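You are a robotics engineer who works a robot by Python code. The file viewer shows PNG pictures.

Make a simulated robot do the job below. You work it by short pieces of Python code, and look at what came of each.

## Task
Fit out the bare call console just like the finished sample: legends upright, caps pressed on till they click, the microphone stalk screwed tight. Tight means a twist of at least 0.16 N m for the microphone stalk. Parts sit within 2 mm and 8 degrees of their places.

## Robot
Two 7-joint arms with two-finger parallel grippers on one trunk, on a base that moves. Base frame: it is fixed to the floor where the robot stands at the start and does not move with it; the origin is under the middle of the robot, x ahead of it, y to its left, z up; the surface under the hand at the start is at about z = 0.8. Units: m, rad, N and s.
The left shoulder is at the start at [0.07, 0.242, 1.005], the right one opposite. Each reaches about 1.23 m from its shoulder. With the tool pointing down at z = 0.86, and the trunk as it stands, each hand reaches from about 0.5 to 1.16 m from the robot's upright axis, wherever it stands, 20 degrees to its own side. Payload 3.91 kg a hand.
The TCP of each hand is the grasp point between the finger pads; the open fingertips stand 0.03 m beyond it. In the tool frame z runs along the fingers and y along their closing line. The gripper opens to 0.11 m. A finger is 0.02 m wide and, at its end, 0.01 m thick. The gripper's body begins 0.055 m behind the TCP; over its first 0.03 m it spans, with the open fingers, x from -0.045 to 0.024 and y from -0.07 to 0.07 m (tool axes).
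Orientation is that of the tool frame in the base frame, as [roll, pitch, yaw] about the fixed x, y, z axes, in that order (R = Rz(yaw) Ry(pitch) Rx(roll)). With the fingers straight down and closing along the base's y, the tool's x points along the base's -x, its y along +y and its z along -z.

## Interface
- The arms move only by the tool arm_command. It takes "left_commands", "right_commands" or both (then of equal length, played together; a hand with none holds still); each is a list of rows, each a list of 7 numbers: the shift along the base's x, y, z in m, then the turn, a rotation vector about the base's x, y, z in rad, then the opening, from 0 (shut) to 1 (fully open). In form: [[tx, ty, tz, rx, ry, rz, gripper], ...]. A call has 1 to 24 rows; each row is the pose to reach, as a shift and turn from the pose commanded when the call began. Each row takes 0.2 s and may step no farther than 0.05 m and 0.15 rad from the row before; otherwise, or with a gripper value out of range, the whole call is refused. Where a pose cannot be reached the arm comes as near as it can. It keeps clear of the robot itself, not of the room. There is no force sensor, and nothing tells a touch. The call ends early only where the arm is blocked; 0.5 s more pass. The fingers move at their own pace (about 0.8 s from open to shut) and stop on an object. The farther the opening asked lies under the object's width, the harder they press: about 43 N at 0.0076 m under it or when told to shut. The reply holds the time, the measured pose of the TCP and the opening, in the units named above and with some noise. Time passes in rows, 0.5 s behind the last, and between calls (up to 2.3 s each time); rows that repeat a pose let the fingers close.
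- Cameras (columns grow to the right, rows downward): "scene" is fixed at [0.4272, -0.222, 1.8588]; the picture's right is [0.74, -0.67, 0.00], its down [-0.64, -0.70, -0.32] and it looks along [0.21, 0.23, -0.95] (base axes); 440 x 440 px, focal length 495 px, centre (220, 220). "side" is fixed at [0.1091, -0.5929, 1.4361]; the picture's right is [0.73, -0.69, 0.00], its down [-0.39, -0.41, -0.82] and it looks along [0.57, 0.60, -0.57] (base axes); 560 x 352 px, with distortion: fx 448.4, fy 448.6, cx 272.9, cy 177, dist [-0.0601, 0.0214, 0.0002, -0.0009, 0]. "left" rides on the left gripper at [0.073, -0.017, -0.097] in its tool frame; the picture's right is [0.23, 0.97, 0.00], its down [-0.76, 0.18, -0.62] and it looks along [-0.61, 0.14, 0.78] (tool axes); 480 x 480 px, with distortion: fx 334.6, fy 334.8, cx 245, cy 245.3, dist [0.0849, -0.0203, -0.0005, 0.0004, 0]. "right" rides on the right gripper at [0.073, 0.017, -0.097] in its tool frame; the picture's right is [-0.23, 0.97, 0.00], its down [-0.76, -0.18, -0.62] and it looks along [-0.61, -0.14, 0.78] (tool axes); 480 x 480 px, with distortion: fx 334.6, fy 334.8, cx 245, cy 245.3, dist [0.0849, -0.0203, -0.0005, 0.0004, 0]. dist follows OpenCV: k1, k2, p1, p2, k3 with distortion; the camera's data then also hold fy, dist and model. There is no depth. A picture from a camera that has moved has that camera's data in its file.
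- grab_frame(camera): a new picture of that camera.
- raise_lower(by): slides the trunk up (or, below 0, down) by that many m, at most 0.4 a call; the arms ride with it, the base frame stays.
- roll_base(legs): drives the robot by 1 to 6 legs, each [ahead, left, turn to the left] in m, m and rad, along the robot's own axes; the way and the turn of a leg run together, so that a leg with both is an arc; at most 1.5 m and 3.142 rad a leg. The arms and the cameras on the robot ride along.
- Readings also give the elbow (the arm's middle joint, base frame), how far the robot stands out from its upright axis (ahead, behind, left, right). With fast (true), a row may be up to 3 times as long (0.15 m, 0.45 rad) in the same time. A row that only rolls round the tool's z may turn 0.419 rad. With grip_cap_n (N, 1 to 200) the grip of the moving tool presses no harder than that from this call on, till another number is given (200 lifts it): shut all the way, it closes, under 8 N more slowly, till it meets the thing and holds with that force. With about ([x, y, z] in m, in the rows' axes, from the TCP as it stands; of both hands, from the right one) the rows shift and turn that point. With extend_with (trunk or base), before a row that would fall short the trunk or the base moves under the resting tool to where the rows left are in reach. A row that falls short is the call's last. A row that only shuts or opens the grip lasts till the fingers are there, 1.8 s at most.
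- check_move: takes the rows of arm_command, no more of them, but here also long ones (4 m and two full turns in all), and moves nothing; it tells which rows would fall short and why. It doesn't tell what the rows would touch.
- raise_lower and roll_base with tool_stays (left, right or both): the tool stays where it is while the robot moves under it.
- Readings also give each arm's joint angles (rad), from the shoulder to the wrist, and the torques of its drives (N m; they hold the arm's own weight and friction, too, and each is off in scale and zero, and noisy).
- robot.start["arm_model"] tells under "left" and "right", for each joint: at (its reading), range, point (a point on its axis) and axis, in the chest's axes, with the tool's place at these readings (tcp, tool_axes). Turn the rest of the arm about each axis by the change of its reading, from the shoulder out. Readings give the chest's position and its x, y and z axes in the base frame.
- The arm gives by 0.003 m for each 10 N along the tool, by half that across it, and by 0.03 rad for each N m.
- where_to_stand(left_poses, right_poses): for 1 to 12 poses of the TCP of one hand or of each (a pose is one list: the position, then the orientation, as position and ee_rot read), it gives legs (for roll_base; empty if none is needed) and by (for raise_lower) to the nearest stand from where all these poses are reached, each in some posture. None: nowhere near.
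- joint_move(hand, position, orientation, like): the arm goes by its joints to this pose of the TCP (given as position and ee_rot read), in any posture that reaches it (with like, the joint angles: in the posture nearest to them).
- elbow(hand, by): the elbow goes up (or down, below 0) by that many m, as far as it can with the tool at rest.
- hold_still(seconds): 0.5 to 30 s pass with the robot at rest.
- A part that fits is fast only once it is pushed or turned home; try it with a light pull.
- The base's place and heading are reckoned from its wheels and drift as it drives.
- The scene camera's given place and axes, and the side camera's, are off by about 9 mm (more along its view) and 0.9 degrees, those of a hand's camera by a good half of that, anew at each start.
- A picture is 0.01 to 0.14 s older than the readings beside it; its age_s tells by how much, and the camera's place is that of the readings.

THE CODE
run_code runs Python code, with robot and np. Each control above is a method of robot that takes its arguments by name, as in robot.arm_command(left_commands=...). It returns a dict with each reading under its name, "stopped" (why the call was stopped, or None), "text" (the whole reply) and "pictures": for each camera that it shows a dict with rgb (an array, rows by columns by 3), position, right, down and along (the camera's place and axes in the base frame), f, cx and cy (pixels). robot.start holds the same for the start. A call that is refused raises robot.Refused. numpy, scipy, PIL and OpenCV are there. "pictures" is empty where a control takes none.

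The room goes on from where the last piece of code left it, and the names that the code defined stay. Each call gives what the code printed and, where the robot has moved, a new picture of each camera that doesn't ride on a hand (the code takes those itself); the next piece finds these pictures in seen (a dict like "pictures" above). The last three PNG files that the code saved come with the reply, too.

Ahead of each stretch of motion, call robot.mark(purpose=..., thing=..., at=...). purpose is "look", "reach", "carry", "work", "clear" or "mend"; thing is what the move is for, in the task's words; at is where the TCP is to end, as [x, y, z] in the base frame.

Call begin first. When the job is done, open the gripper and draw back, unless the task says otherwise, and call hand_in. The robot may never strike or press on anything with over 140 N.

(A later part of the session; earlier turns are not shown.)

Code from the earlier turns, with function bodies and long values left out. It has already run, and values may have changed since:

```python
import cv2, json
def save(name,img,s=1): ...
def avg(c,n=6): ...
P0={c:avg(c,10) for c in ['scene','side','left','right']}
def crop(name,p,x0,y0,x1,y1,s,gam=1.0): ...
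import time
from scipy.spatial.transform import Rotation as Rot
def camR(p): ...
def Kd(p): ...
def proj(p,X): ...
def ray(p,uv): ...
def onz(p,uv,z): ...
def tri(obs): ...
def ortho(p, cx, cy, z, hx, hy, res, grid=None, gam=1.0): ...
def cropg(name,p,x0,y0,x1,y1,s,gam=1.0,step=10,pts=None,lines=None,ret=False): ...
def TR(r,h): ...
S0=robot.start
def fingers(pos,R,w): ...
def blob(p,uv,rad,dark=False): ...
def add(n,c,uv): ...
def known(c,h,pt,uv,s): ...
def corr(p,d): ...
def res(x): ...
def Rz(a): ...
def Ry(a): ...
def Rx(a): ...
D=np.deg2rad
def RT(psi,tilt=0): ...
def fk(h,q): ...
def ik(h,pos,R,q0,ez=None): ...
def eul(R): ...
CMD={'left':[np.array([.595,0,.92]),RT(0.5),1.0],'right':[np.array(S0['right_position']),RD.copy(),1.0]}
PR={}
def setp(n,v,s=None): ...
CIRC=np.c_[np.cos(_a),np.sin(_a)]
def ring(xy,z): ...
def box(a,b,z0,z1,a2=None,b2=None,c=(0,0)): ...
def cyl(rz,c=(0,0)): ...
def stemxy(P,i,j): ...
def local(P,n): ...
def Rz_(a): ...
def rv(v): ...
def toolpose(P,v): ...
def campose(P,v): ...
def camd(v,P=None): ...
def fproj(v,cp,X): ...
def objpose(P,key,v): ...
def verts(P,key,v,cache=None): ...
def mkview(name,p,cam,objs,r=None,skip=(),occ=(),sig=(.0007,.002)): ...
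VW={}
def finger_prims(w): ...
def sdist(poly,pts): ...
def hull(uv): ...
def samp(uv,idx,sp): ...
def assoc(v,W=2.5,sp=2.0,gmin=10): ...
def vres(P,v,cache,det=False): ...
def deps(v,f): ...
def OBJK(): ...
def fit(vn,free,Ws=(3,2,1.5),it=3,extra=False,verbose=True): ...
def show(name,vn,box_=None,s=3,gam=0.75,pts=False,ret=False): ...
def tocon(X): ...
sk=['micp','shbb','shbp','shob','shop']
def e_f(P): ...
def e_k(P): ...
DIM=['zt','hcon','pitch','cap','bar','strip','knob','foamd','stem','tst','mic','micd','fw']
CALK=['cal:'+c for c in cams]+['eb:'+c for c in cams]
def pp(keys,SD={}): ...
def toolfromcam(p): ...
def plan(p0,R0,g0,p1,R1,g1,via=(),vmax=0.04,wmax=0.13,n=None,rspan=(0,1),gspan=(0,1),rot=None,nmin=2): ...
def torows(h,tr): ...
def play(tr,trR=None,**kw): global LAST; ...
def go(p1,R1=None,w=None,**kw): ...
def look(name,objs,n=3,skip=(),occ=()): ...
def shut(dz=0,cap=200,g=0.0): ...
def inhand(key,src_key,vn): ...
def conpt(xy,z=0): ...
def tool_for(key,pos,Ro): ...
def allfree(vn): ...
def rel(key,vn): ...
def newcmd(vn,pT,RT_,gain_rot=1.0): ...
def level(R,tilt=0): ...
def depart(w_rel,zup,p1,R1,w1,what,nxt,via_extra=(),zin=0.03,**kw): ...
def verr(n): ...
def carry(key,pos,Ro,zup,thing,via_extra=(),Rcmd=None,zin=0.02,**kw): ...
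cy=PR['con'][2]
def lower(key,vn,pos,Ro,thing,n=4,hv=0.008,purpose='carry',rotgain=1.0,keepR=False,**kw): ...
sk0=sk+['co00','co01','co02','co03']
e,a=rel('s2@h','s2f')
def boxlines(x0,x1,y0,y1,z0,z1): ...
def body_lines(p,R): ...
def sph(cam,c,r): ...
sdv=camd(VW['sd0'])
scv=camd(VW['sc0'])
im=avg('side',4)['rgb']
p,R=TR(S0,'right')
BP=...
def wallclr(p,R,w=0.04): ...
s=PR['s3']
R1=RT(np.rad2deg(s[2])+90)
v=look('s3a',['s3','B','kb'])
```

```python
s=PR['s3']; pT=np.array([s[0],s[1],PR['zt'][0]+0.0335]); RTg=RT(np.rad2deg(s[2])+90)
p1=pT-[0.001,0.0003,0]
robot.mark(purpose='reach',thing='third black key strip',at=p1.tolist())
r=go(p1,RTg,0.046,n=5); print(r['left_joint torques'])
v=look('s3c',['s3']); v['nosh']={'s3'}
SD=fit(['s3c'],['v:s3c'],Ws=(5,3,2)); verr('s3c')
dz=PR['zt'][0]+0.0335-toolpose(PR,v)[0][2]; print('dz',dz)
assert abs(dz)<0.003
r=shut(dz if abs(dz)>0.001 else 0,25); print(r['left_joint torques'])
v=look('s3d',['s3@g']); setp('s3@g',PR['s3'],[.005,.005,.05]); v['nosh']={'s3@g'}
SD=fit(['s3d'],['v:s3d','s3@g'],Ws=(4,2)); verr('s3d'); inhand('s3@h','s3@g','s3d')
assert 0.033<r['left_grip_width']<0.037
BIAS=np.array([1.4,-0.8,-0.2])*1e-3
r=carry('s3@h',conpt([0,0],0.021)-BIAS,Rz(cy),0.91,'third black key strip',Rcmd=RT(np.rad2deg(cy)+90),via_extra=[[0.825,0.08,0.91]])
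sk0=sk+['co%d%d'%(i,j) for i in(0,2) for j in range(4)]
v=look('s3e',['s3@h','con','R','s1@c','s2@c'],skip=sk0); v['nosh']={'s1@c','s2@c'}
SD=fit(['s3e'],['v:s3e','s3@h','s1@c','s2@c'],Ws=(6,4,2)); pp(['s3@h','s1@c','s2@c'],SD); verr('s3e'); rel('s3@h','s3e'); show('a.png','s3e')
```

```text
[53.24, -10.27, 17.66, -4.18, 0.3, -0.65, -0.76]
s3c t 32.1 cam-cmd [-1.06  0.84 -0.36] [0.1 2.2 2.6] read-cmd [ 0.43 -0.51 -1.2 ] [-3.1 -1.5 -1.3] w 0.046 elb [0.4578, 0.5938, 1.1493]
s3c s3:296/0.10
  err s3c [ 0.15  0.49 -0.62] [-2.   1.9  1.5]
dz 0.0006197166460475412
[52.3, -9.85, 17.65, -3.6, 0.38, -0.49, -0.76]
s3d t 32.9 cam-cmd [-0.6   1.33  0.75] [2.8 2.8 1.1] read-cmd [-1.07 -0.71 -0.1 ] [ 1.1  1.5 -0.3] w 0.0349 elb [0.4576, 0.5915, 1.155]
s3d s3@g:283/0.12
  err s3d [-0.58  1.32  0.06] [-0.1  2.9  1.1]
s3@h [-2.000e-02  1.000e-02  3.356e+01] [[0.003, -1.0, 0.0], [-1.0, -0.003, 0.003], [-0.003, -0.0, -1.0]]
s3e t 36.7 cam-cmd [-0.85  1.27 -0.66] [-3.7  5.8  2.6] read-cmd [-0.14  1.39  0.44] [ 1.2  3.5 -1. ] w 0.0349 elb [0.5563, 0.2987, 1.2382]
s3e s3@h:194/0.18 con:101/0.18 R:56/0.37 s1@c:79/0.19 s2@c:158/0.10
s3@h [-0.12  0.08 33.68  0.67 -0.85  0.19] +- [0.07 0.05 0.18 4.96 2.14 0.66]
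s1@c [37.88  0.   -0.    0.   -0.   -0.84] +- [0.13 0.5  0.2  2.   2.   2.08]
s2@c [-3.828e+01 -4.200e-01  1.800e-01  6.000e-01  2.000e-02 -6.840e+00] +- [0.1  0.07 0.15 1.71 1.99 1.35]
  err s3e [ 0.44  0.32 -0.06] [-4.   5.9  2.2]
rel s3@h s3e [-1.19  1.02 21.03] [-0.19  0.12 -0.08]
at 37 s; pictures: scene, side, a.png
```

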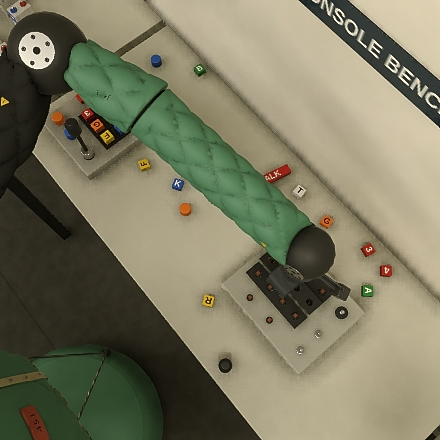

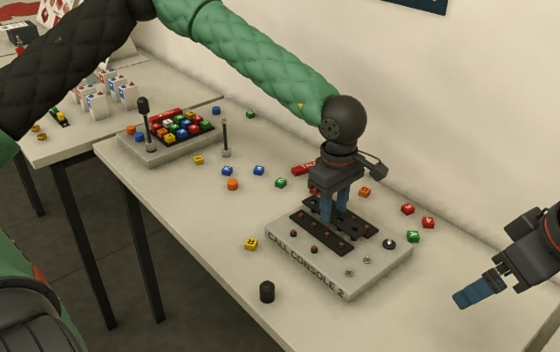

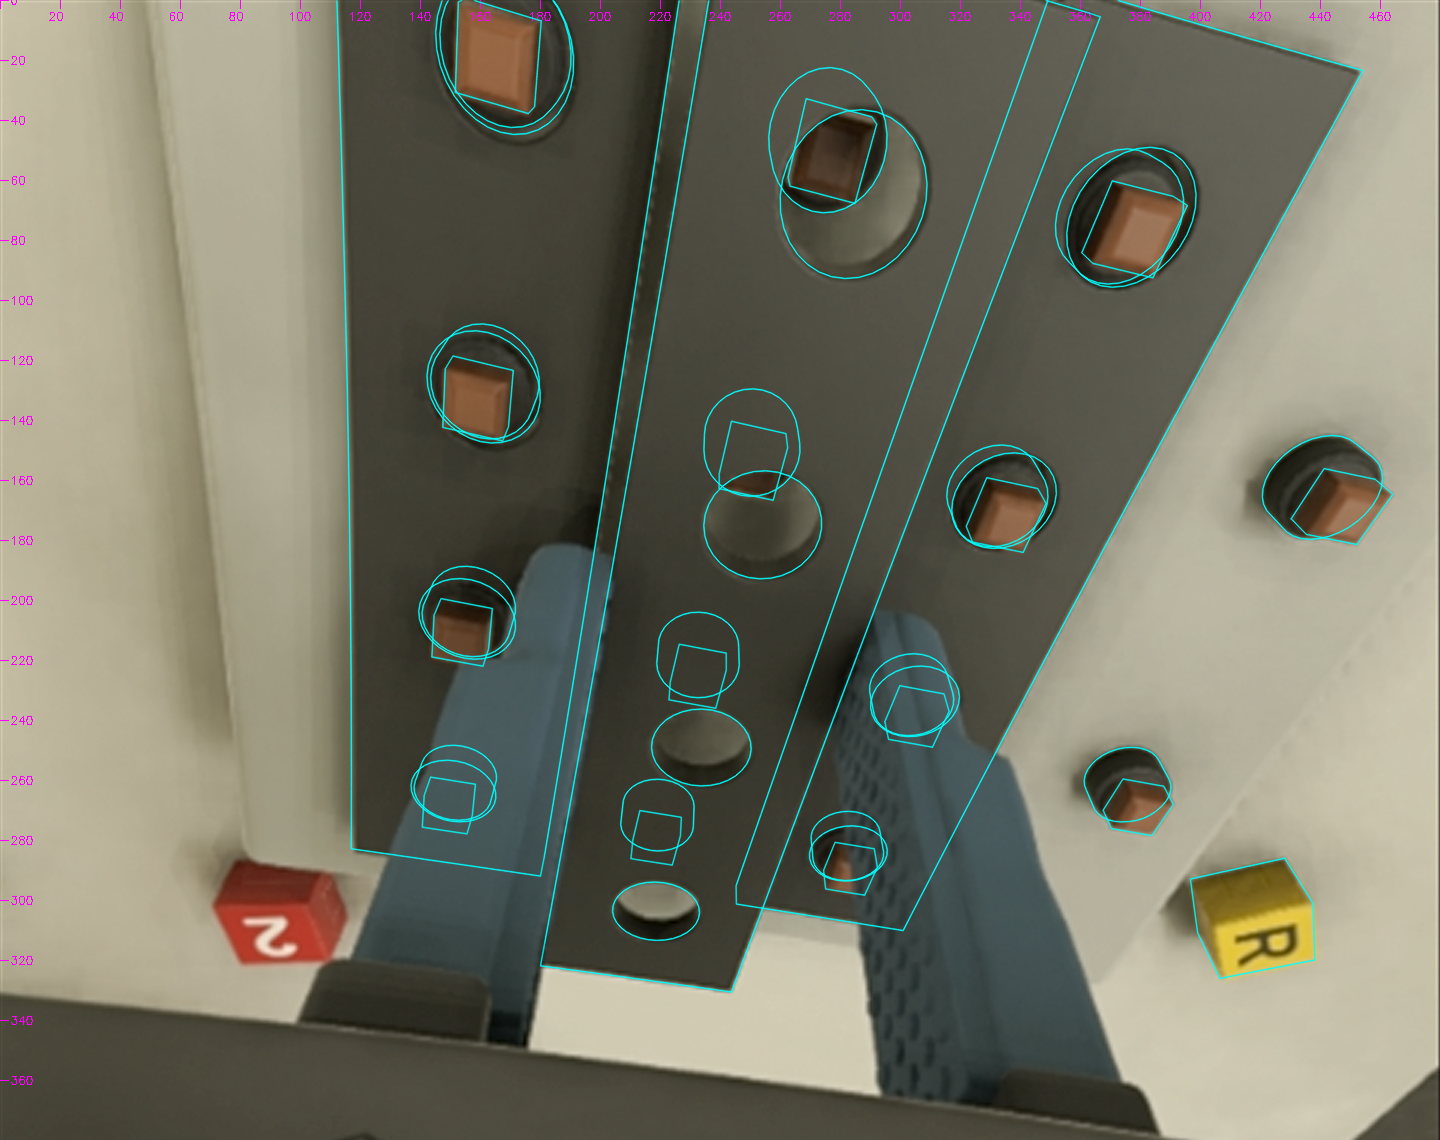

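```python
pT,RTg=tool_for('s3@h',conpt([0,0],0.009),Rz(cy))
p1=pT-(0.7*BIAS+0.3*np.array([.44,.32,-.06])*1e-3); R1=CMD['left'][1]
robot.mark(purpose='carry',thing='third black key strip',at=p1.tolist())
r=go(p1,R1,via=[p1+[0,0,0.006]],n=3); print(r['left_joint torques'])
v=look('s3f',['s3@h','con','R','s1@c','s2@c'],skip=sk0); v['nosh']={'s1@c','s2@c','s3@h'}
SD=fit(['s3f'],['v:s3f'],Ws=(5,3,2)); verr('s3f'); e,a=rel('s3@h','s3f')
if np.hypot(e[0],e[1])<0.002:
    lower('s3@h','s3f',conpt([0,0],0.0033),Rz(cy),'third black key strip',n=3,hv=0.004,keepR=True)
    v=look('s3g',['s3@h','con','R','s1@c','s2@c'],skip=sk0); v['nosh']={'s1@c','s2@c','s3@h'}
    SD=fit(['s3g'],['v:s3g'],Ws=(5,3,2)); verr('s3g'); rel('s3@h','s3g'); show('a.png','s3g'); cropg('b.png',v,0,0,480,380,3,0.6)
```

```text
[53.72, 3.52, 16.1, -6.24, 0.39, -0.61, -0.74]
s3f t 37.7 cam-cmd [-1.19 -0.94  0.61] [-3.1  5.7  0.8] read-cmd [-1.52 -1.   -0.43] [ 1.2  3.5 -1. ] w 0.0349 elb [0.5595, 0.2945, 1.2313]
s3f s3@h:114/0.22 con:114/0.19 R:58/0.43 s1@c:37/1.62 s2@c:177/0.11
  err s3f [ 0.51 -1.09  0.53] [-5.1  5.4  2.1]
rel s3@h s3f [-0.62 -0.81  9.69] [-0.25  0.09 -0.08]
  step [ 0.66  0.77 -6.39] [0. 0. 0.]
  tq [50.13, 2.14, 14.4, -5.31, 0.24, -0.99, -0.73]
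s3g t 38.5 cam-cmd [-1.29 -0.37  0.68] [-2.5  1.2  1.8] read-cmd [ 1.02  0.03 -0.24] [-2.  -0.3 -1. ] w 0.0349 elb [0.5606, 0.2939, 1.2288]
s3g s3@h:231/0.28 con:135/0.23 R:61/0.42 s1@c:19/2.56 s2@c:172/0.10
  err s3g [ 0.85 -0.45  1.79] [-3.9  2.5  1.5]
rel s3@h s3g [0.39 0.71 4.56] [-0.17 -0.07 -0.12]
at 39 s; pictures: scene, side, a.png, b.png
```

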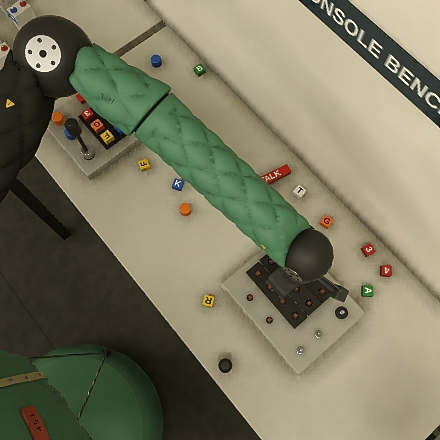

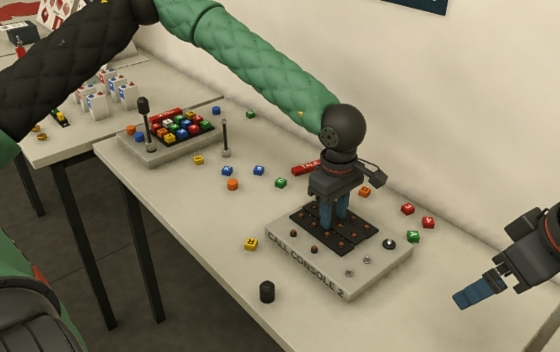

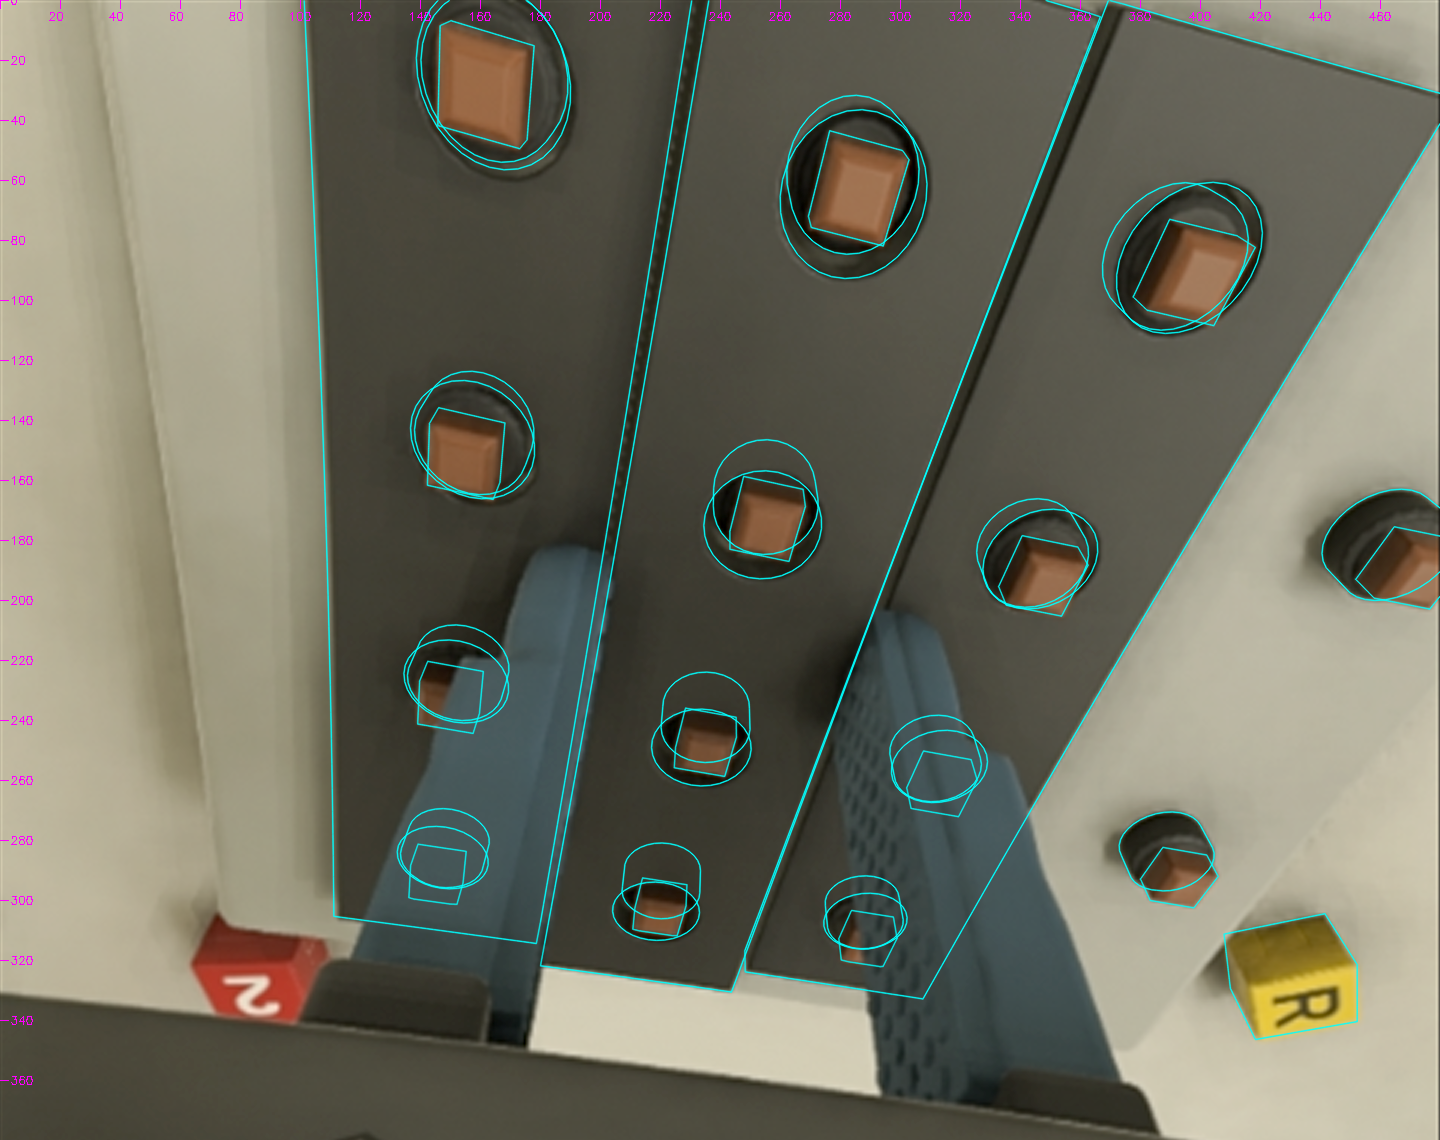

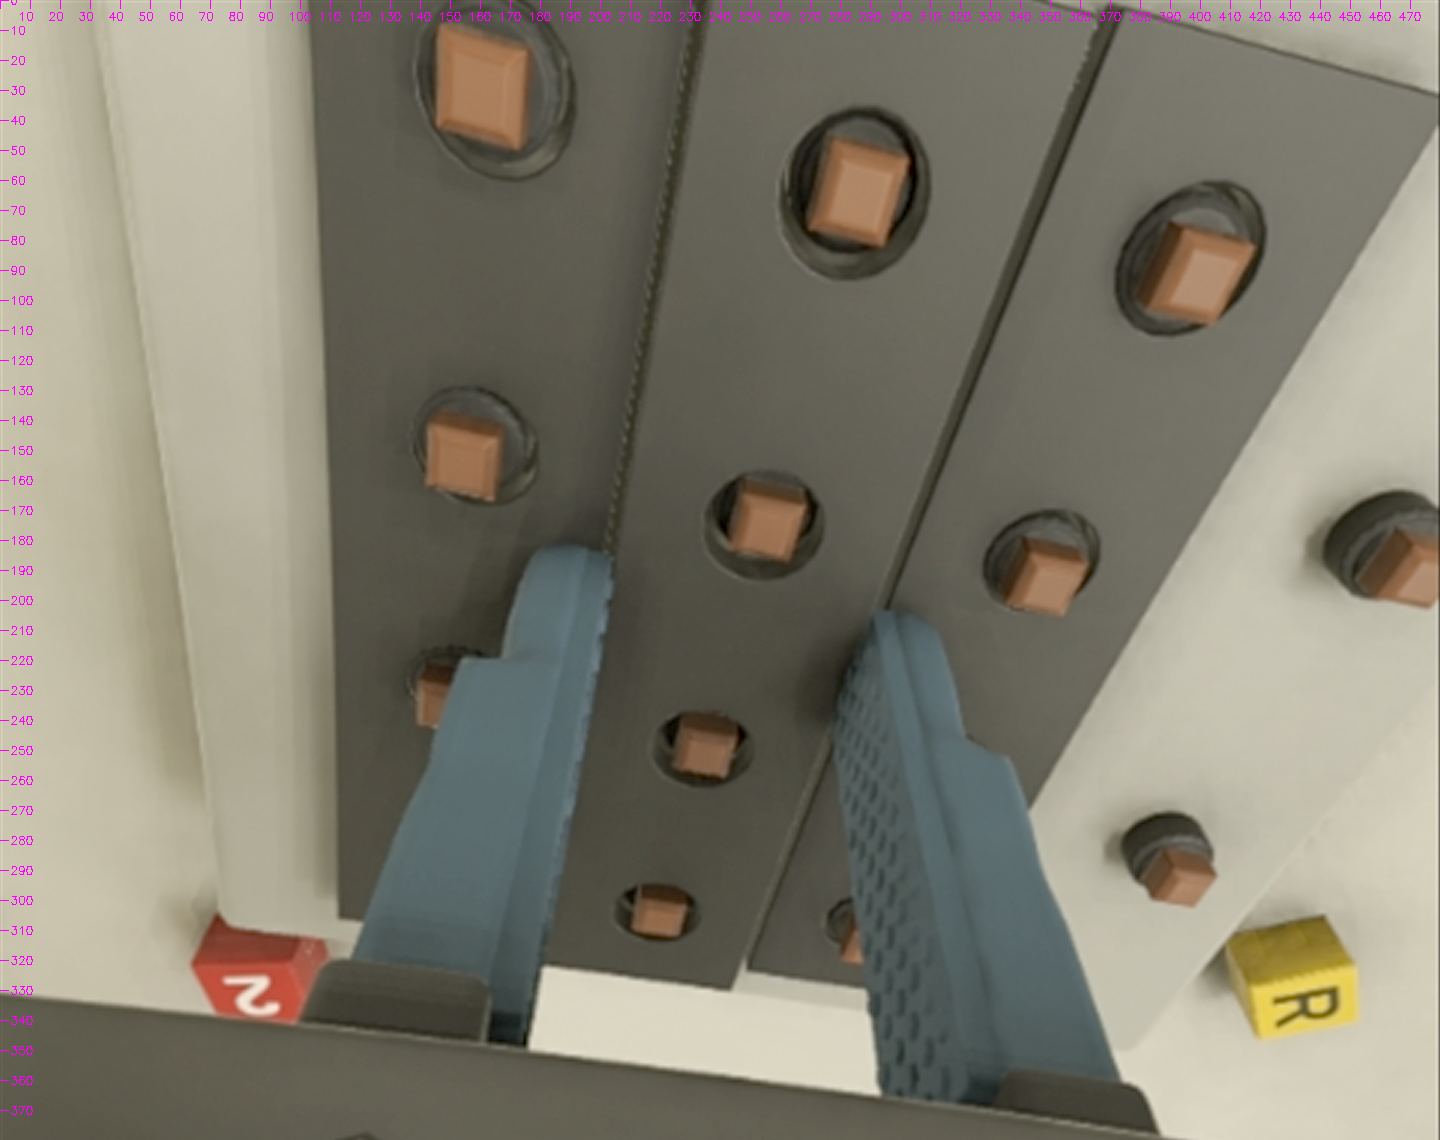

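```python
def plan2(p0,R0,g0,p1,R1,g1,via=(),vmax=0.045,wmax=0.14,head=(.006,.014,.026),tail=(.024,.013,.007,.0035,.0015),r0=2,r1=3,gs=(3,7),rot=None):
    pts=np.array([p0]+[np.array(v,float) for v in via]+[p1],float)
    for _ in range(4):
        if len(pts)>2:
            new=[pts[0]]
            for k,(a,b) in enumerate(zip(pts[:-1],pts[1:])):
                L=np.linalg.norm(b-a); f=min(0.25 if 0<k<len(pts)-2 else 0.3,0.03/max(L,1e-9))
                if k>0: new.append(a+(b-a)*f)
                if k<len(pts)-2: new.append(b-(b-a)*f)
            pts=np.array(new+[pts[-1]])
    cs=np.r_[0,np.cumsum(np.linalg.norm(np.diff(pts,axis=0),axis=1))]+np.arange(len(pts))*1e-9
    w=Rot.from_matrix(R1@R0.T).as_rotvec()
    def Rof(u): return rot(u) if rot is not None else Rot.from_rotvec(w*u).as_matrix()@R0
    def ease(t,a):
        v=1/(1-a); return np.where(t<a,v*t*t/(2*a),np.where(t>1-a,1-v*(1-t)**2/(2*a),v*(t-a/2)))
    L=cs[-1]
    for N in range(3,80):
        cap=np.full(N,1.0)
        for i,h in enumerate(head[:N]): cap[i]=min(cap[i],h)
        for i,h in enumerate(tail[::-1][:N]): cap[N-1-i]=min(cap[N-1-i],h)
        if np.minimum(cap,vmax).sum()<L: continue
        lo,hi=0,vmax
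        for _ in range(40):
            m=(lo+hi)/2
            if np.minimum(cap,m).sum()<L: lo=m
            else: hi=m
        s=np.r_[0,np.cumsum(np.minimum(cap,hi))]; s*=L/s[-1]
        k=np.arange(N+1); nr=max(N-r0-r1,1); u=ease(np.clip((k-r0)/nr,0,1),min(0.3,1.5/nr)); Rs=[Rof(a) for a in u]
        if max(Rot.from_matrix(b@a.T).magnitude() for a,b in zip(Rs[:-1],Rs[1:]))<=wmax: break
    Pp=np.c_[[np.interp(s,cs,pts[:,k]) for k in range(3)]].T
    G=g0+(g1-g0)*np.clip((k-min(gs[0],N-2))/(min(gs[1],N)-min(gs[0],N-2)),0,1)
    return [(Pp[i],Rs[i],float(G[i])) for i in range(1,N+1)]
def psitilt(R):
    psi=np.rad2deg(np.arctan2(R[1,1],R[0,1]))-90; f=np.array([np.cos(D(psi)),np.sin(D(psi)),0])
    return psi,np.rad2deg(np.arctan2(R[:,2]@f,-R[2,2]))
PSI=[psitilt(CMD['left'][1])[0]]
def curpsi():
    psi,t=psitilt(CMD['left'][1]); psi+=360*round((PSI[0]-psi)/360); return psi,t
STALK=[np.array([0.711,0.230,0.908])]
def fly(p1,psi,tilt,w=None,via=(),dry=False,**kw):
    p0,R0,g0=CMD['left']; ps0,t0=curpsi(); ak={k:kw.pop(k) for k in['grip_cap_n'] if k in kw}
    E=RT(ps0,t0).T@R0; ew=Rot.from_matrix(E).as_rotvec()
    rot=lambda u: RT(ps0+(psi-ps0)*u,t0+(tilt-t0)*u)@rv(ew*(1-u))
    tr=plan2(p0,R0,g0,np.array(p1,float),RT(psi,tilt),g0 if w is None else w/0.11,via=via,rot=rot,**kw)
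    wc=min(wallclr(p,R) for p,R,g in tr); print('  rows',len(tr),'wall',round(wc,4))
    if dry: return tr
    assert wc>0.004
    r=play(tr,**ak); PSI[0]=psi; return r
def release(w,thing):
    p0,R0,g0=CMD['left']; robot.mark(purpose='clear',thing=thing,at=p0.tolist()); return play([(p0,R0,w/0.11)])
def reach(p1,psi,tilt,w,thing,zup=0.91,via_extra=(),**kw):
    p0=CMD['left'][0]; p1=np.array(p1,float); robot.mark(purpose='reach',thing=thing,at=p1.tolist())
    return fly(p1,psi,tilt,w,via=[[p0[0],p0[1],zup]]+list(via_extra)+[[p1[0],p1[1],max(zup,p1[2]+0.015)]],**kw)
release(0.041,'third black key strip')
setp('s3@c',[0,0,0,0,0,0],[.0005,.0005,.002,.02,.02,.01])
v=look('s3h',['con','R','s1@c','s2@c','s3@c'],skip=sk0+['co1%d'%j for j in range(4)]); v['nosh']={'s1@c','s2@c','s3@c'}
SD=fit(['s3h'],['v:s3h','s3@c'],Ws=(5,3,2)); verr('s3h'); pp(['s3@c'],SD); cropg('a.png',v,0,0,480,380,3,0.6)
```

```text
s3h t 39.3 cam-cmd [-1.02 -0.12  1.9 ] [0.1 2.8 2.8] read-cmd [ 1.32 -0.07 -0.24] [-1.  -0.3 -1. ] w 0.0431 elb [0.559, 0.2931, 1.227]
s3h con:127/0.36 R:60/0.29 s1@c:120/0.35 s2@c:175/0.25 s3@c:176/0.09
  err s3h [ 0.95 -0.71  1.65] [-1.2  1.7 -0. ]
s3@c [ 0.18  0.05  0.08  5.1   0.76 -1.43] +- [ 0.27  0.49  0.91 12.65  6.83  3.78]
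at 39 s; pictures: scene, side, a.png
```

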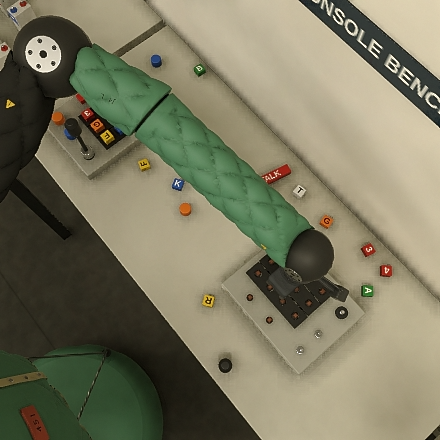

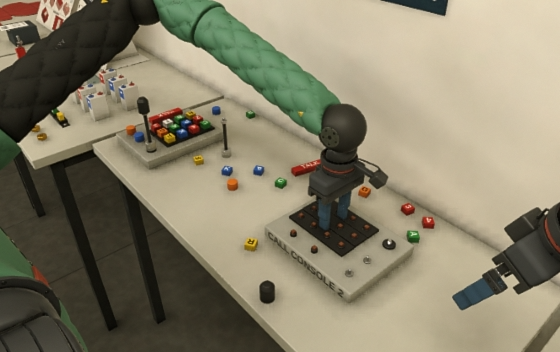

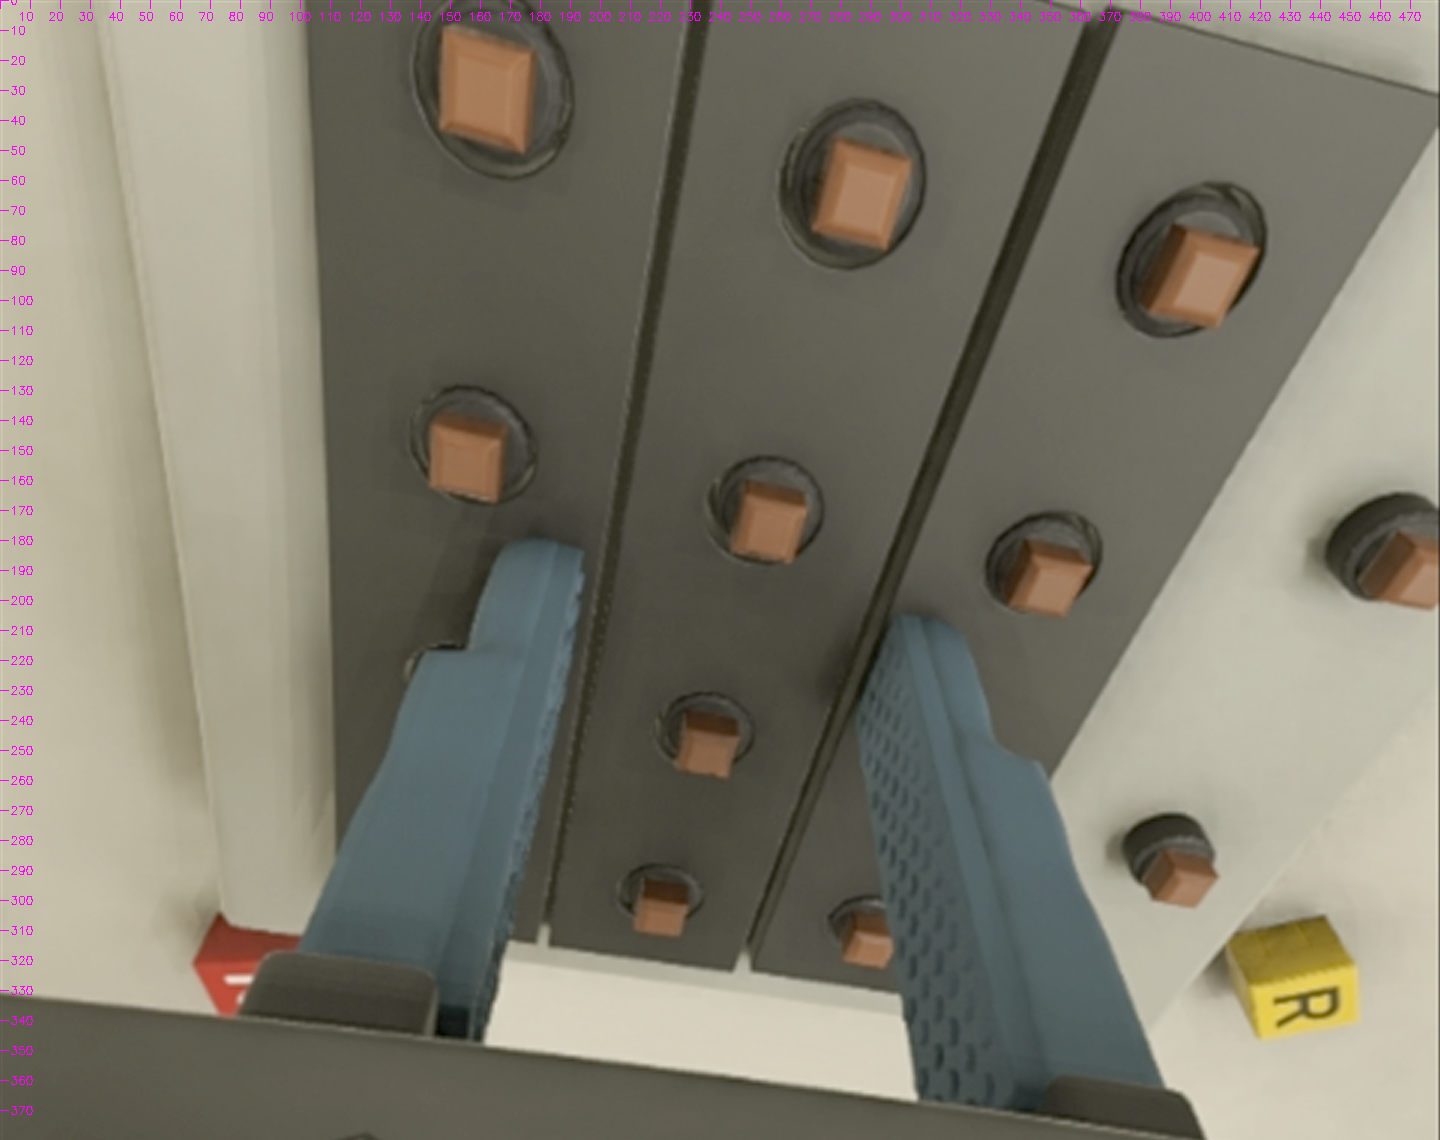

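```python
src=open('fitlib.py').read()
src=src.replace("np.vstack([box(a,a,hc,hs-b,c=c),ring(SQ*(a-2*b)+c,hs)])","box(a,a,hs-b,hs,a-2*b,a-2*b,c=c)")
src=src.replace("if A['nm'][:2]=='st' and A['nm']!='stalk':\n            B=pr[[k for k,b_ in enumerate(pr) if b_ is A][0]-1]; ok&=sdist(B['uv'][B['h']],qp)>0.8","pass")
open('fitlib.py','w').write(src); exec(src)
setp('stem',[.0069,.0064,.0079,.0127,.0015],[.0005,.0005,.0005,.002,.0001])
for n in['sc0','sd0']: VW[n]['skip']|={'st*'}
VW['sc0']['skip']-={'st*'}; VW['sc0']['skip']|={'st*'}
for n in['s2e','s2f','s2g']: VW[n]['objs']=[k for k in VW[n]['objs'] if k!='2']
for n,v in VW.items():
    if v['cam']=='left' and n not in['l0','s1a','s1b','s1c','s1d','s1e']:
        pc,Rc=toolfromcam(dict(v,position=v['p0'])); pr_,Rr=TR(v['r'],'left'); old=toolpose(PR,v)
        v['tp']=(pc+pr_)/2; v['tR']=Rot.from_matrix([Rc,Rr]).mean().as_matrix()
        setp('v:'+n,np.zeros(6),[.0007]*3+[.0015]*3); PR['v:'+n][:]=np.r_[old[0]-v['tp'],Rot.from_matrix(old[1]@v['tR'].T).as_rotvec()]
for n in['s1f','s1g']: VW[n]['nosh']={'s1@h'}
vn=[n for n in VW if n not in('s2g','s3g','sd2')]
t0=time.time(); SD=fit(vn,allfree(vn)+DIM+CALK,Ws=(2.5,1.5),it=2,extra=True); print(time.time()-t0)
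pp(['con']+DIM+['cal:left','eb:left','s1@c','s2@c','s3@c'],SD)
for n in vn:
    if 'cmd' in VW[n]: verr(n)
print(np.array([PR['v:'+n] for n in vn if 'v:'+n in PR]).std(0)*1e3,np.array([PR['v:'+n] for n in vn if 'v:'+n in PR]).mean(0)*1e3)
show('a.png','s3h')
```

```text
sc0 T:13/0.16 G:15/0.39 3:12/0.16 4:16/0.30 A:16/0.24 2:14/0.09 C:13/0.14 P:13/0.15 K:13/0.12 F:13/0.23 R:15/0.45 TALK:45/0.27 s1@old:120/0.09 s2:116/0.11 ko:20/0.18 kb:20/0.12 foam:23/0.08 con:57/0.08
sc1 B:10/0.18 s3:96/0.08
sd0 G:12/0.31 4:15/0.15 A:16/0.14 2:13/0.14 C:12/0.13 P:10/0.12 K:12/0.10 F:10/0.38 R:15/1.17 B:6/0.30 TALK:38/0.18 s1@old:96/0.10 s2:85/0.07 s3:59/0.08 ko:20/0.19 kb:15/0.14 foam:33/0.05 con:112/0.10
r0 A:26/0.10 4:24/0.13 3:24/0.11 con:220/0.13
l0 T:30/0.17 2:34/0.14 P:27/0.35 TALK:104/0.25 s3:199/0.12 kb:39/0.10 B:16/0.10
s1a 2:46/0.15 C:47/0.16 P:46/0.13 K:20/0.11 TALK:51/0.14 s1@old:363/0.11 s2:100/0.14 ko:39/0.08 con:21/0.10
s1b C:38/0.12 K:38/0.11 s1:342/0.10 s2:34/0.10 ko:65/0.09
s1c s1:466/0.11 s2:195/0.11 ko:7/0.30
s1d s1@h:383/0.13 s2:213/0.11
s1e s1@h:417/0.12 con:355/0.17 G:48/0.22 T:42/0.28 R:33/0.22
s1f s1@h:238/0.10 con:362/0.17 G:37/0.18 T:24/0.47 R:14/0.16
s1g s1@h:170/0.11 con:540/0.22 G:27/0.12 R:11/0.05
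s2a s2:271/0.09 F:32/0.23 ko:4/0.39
s2c s2:297/0.10
s2d s2@g:280/0.10
s2e s2@h:340/0.11 con:339/0.26 R:29/0.30
s2f s2@h:252/0.12 con:368/0.25 R:28/0.25
s3a s3:274/0.09 kb:16/0.11
s3c s3:295/0.10
s3d s3@g:282/0.11
s3e s3@h:186/0.16 con:261/0.24 R:56/0.22 s1@c:78/0.26 s2@c:159/0.12
s3f s3@h:112/0.19 con:291/0.23 R:60/0.29 s1@c:33/0.78 s2@c:176/0.13
s3h con:387/0.31 R:60/0.23 s1@c:121/0.30 s2@c:175/0.20 s3@c:176/0.07
27.649657249450684
con [ 673.76 -171.75  -58.65] +- [0.22 0.21 0.93]
zt [797.97] +- [0.3]
hcon [30.08] +- [0.13]
pitch [38.] +- [0.03]
cap [21.58 21.56 14.56] +- [0.11 0.1  0.09]
bar [98.85 20.23 15.71] +- [0.34 0.22 0.34]
strip [152.05  35.97   5.12   7.55] +- [0.14 0.05 0.05 0.01]
knob [12.91 18.71  0.97] +- [0.09 0.41 0.44]
foamd [13.75 35.61  6.51  9.19] +- [0.16 2.39 2.4  1.98]
stem [ 6.93  6.45  8.07 12.82  1.5 ] +- [0.02 0.07 0.03 0.11 0.1 ]
tst [-8.397e+01 -2.000e-02  6.004e+01] +- [0.08 0.04 0.06]
mic [  38.86 -114.11] +- [0.29 0.19]
micd [12.97  4.65  4.   12.  ] +- [0.17 0.7  3.   3.  ]
fw [9.34] +- [0.17]
cal:left [ 0.49 -7.77  3.06 -4.5   4.84  3.72] +- [0.18 0.16 0.26 0.5  0.76 0.75]
eb:left [-143.36] +- [32.76]
s1@c [3.793e+01 2.300e-01 3.000e-02 4.300e-01 1.000e-01 1.800e-01] +- [0.06 0.34 0.19 1.93 2.   0.94]
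s2@c [-38.25  -0.38   0.13   0.89  -0.24  -5.67] +- [0.08 0.04 0.11 1.35 1.94 0.85]
s3@c [ 0.28  0.06 -0.06  7.39  1.18 -1.45] +- [ 0.27  0.49  0.91 12.65  6.87  3.8 ]
  err s1a [0.08 0.37 0.16] [-0.5 -3.2 -1.1]
  err s1b [-1.71 -0.39  0.26] [-0.3 -1.9 -1.7]
  err s1c [0.28 0.06 1.3 ] [1.8 1.4 6.5]
  err s1d [ 0.5  -0.08  0.3 ] [ 2.9  2.5 -1.6]
  err s1e [ 0.16 -1.37 -1.47] [-1.1  2.4 -1.3]
  err s1f [ 1.   -0.72 -0.28] [ 1.9 -2.2 -2.9]
  err s1g [ 0.58 -0.41  0.73] [ 0.9 -0.9 -2.9]
  err s2a [ 1.09 -0.09 -1.92] [-0.2 -0.1  0.1]
  err s2c [ 0.29 -1.28  0.33] [3.2 2.2 1.1]
  err s2d [ 0.25 -0.65  0.17] [ 0.  -1.7 -0.1]
  err s2e [ 1.37  0.55 -0.07] [2.2 4.9 4.1]
  err s2f [ 0.56 -0.23 -0.74] [-0.9  1.3 -2.8]
  err s3a [-0.13  1.75 -1.88] [1.4 1.7 1. ]
  err s3c [-0.31  0.2  -0.67] [-1.8  0.3  1.3]
  err s3d [-0.8   0.32 -0.02] [0.4 2.2 0.4]
  err s3e [-0.25  0.62 -0.28] [-1.   5.6  1.2]
  err s3f [-0.34 -0.82  0.14] [-0.9  4.8  0.6]
  err s3h [ 0.36 -0.26  1.55] [-0.2  1.8  0.4]
[0.44181188 0.34496104 0.47701121 0.58158509 0.69426572 0.68680256] [ 0.09020704 -0.09095501  0.02106609 -0.20935947 -0.06615056 -0.0312974 ]
at 39 s; pictures: a.png
```

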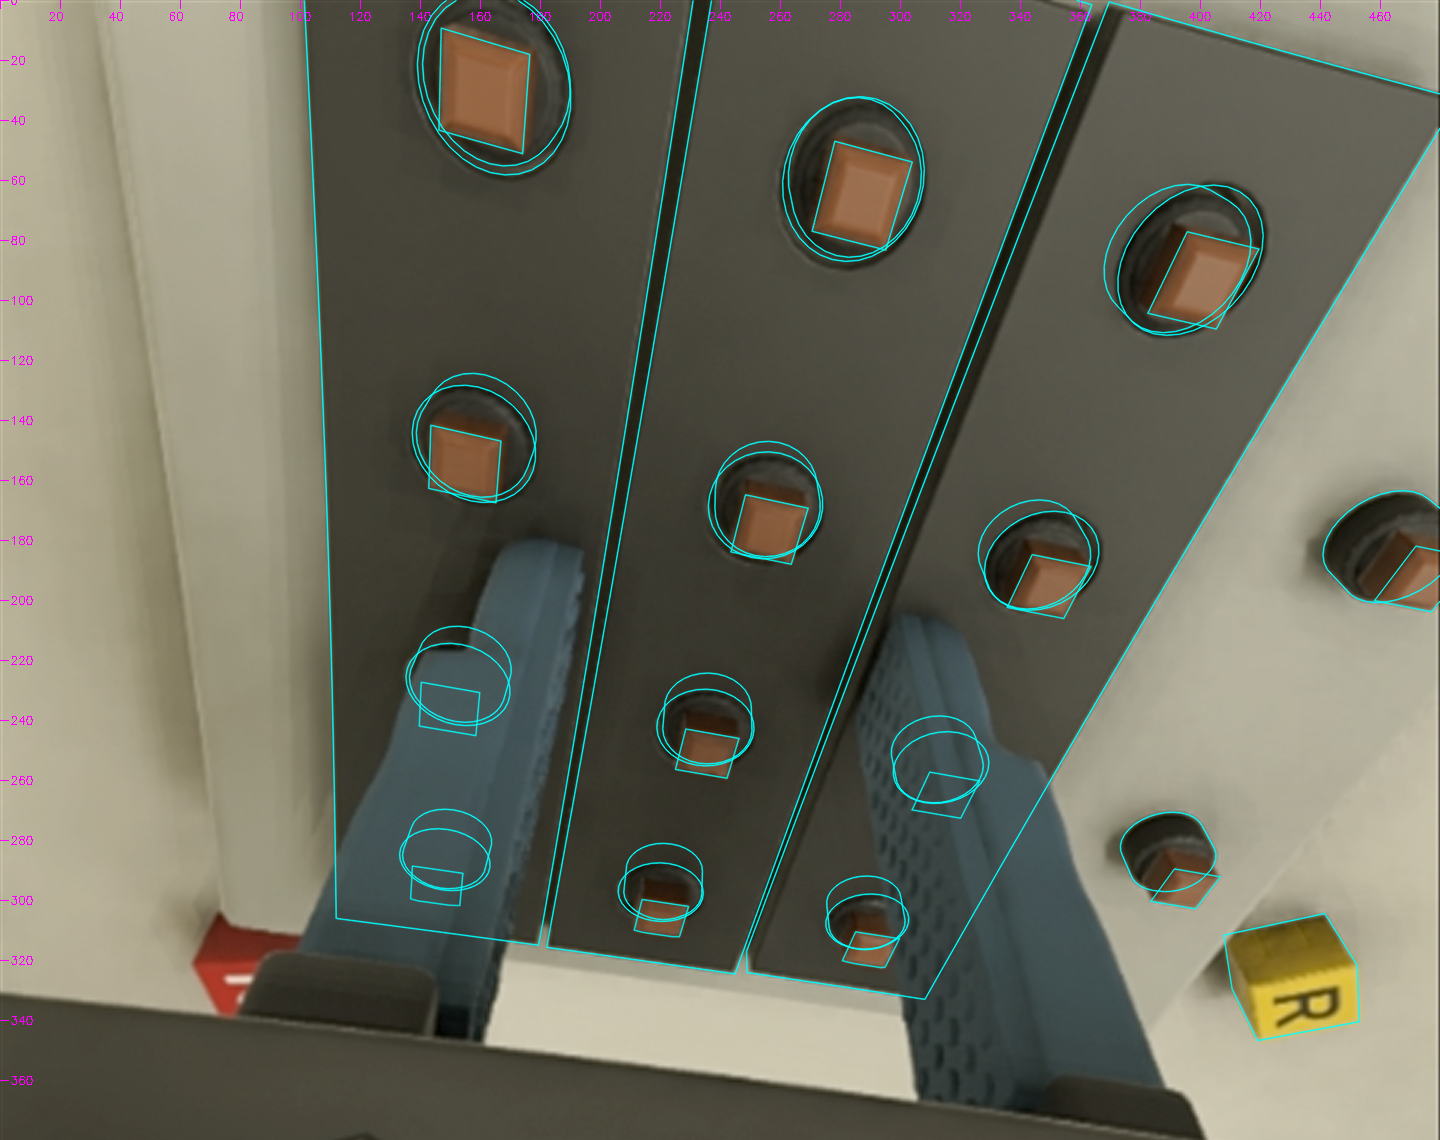

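```python
def look(name,objs,n=3,skip=(),occ=(),nosh=()):
    p=avg('left',n); v=mkview(name,p,'left',objs,r=LAST,skip=skip,occ=occ,sig=(.0007,.0012))
    pc,Rc=toolfromcam(p); pr,Rr=TR(LAST,'left'); v['tp']=(pc+pr)/2; v['tR']=Rot.from_matrix([Rc,Rr]).mean().as_matrix()
    v['cmd']=[np.copy(a) for a in CMD['left']]; v['nosh']=set(nosh); c=v['cmd']
    print(name,'t',LAST['t'],'meas-cmd',((v['tp']-c[0])*1e3).round(1),'w',LAST['left_grip_width'],'tq',LAST['left_joint torques'],'elbz',LAST['left_elbow'][2])
    return v
print(toolpose(PR,VW['s3h'])[0][2]-conpt([0,0],0.005)[2],toolpose(PR,VW['s1c'])[0][2]-PR['zt'][0],toolpose(PR,VW['s1g'])[0][2]-conpt([0,0])[2])
LOOSE=list('TG34A2CPKFRB')+['TALK','ko','kb','foam']
def near(n,d=0.16): return [k for k in LOOSE if k!=n and np.linalg.norm(PR[k][:2]-PR[n][:2])<d]
def legend(vn,key,z=None,name=None):
    "the cap's top as the model expects it upright"
    v=VW[vn]; p,R=objpose(PR,key,v); h=PR['cap'][2] if z is None else z; g=np.linspace(0.016,-0.016,240)
    X,Y=np.meshgrid(g,g,indexing='ij'); uv=fproj(v,campose(PR,v),p+np.c_[X.ravel(),Y.ravel(),np.full(X.size,h)]@R.T).reshape(240,240,2).astype(np.float32)
    return cv2.remap(v['rgb'],uv[...,0],uv[...,1],cv2.INTER_CUBIC)
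def showleg(name,vn,key):
    im=show('',vn,s=2.5,ret=True); im[-240:,:240]=legend(vn,key); save(name,im)
c=PR['C']; psi=np.rad2deg(c[2])+90
reach([c[0],c[1],0.862],psi,0,0.038,'green C cap',zup=0.90)
v=look('Ca',['C']+near('C'))
SD=fit(['Ca'],['v:Ca','C'],Ws=(5,3,2)); pp(['C'],SD); verr('Ca'); showleg('a.png','Ca','C')
```

```text
0.03284673394055171 0.03182806588830689 0.0323077009573185
  rows 12 wall 0.1252
Ca t 42.0 meas-cmd [ 0.4  0.9 -0.7] w 0.0377 tq [52.66, -4.0, 15.82, -4.38, 0.14, -0.77, -0.66] elbz 1.2297
Ca C:87/0.21 P:39/0.19 K:29/0.11 TALK:161/0.23
C [719.27  30.86 243.04] +- [0.08 0.08 5.4 ]
  err Ca [ 1.37  0.37 -1.15] [-1.6  2.2 -0. ]
at 42 s; pictures: scene, side, a.png
```

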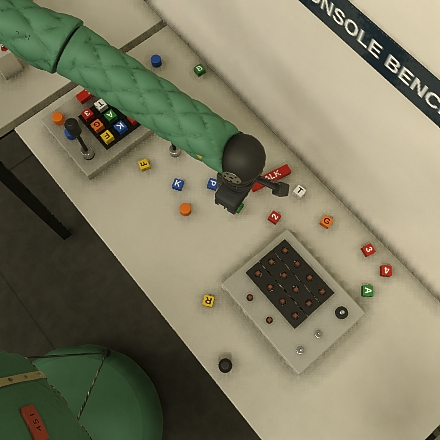

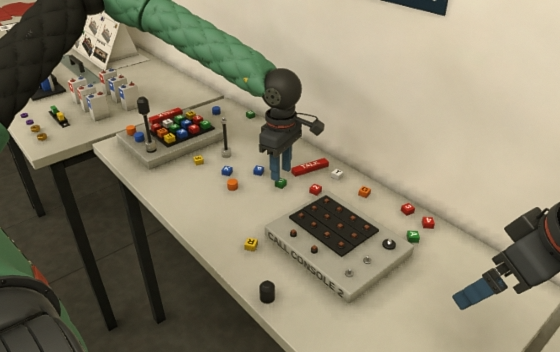

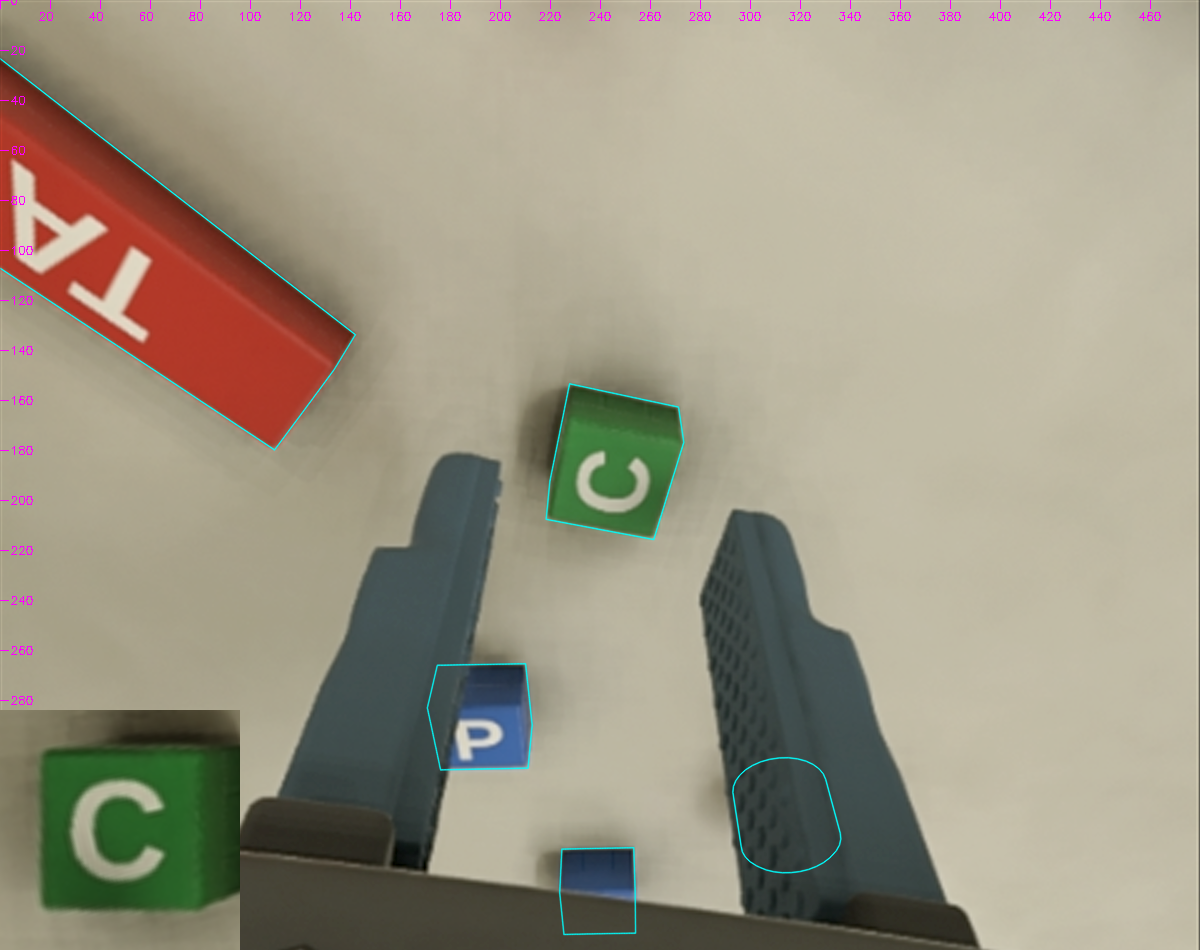

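```python
rows=[]
for pairs in [[('Ca','C'),('s1a','P'),('s1a','K'),('s1a','2'),('s3h','R'),('s1e','T')],[('l0','B'),('r0','A'),('r0','4'),('r0','3'),('s1e','G'),('s2a','F')],[('sc1','B'),('sc0','A'),('sc0','4'),('sc0','3'),('sc0','G'),('sc0','F')]]:
    ims=[]
    for vn_,k in pairs:
        im=legend(vn_,k); cv2.putText(im,'%s %d'%(k,np.rad2deg(PR[k][2])),(4,18),0,0.6,(255,0,255),2); ims.append(im)
    rows.append(np.hstack(ims))
save('a.png',np.vstack(rows))
im=ortho(camd(VW['sc0']),0.645,0.40,0.8485,0.14,0.12,0.00025)
save('b.png',np.rot90(im,1).copy())
```

```text
at 42 s; pictures: a.png, b.png
```

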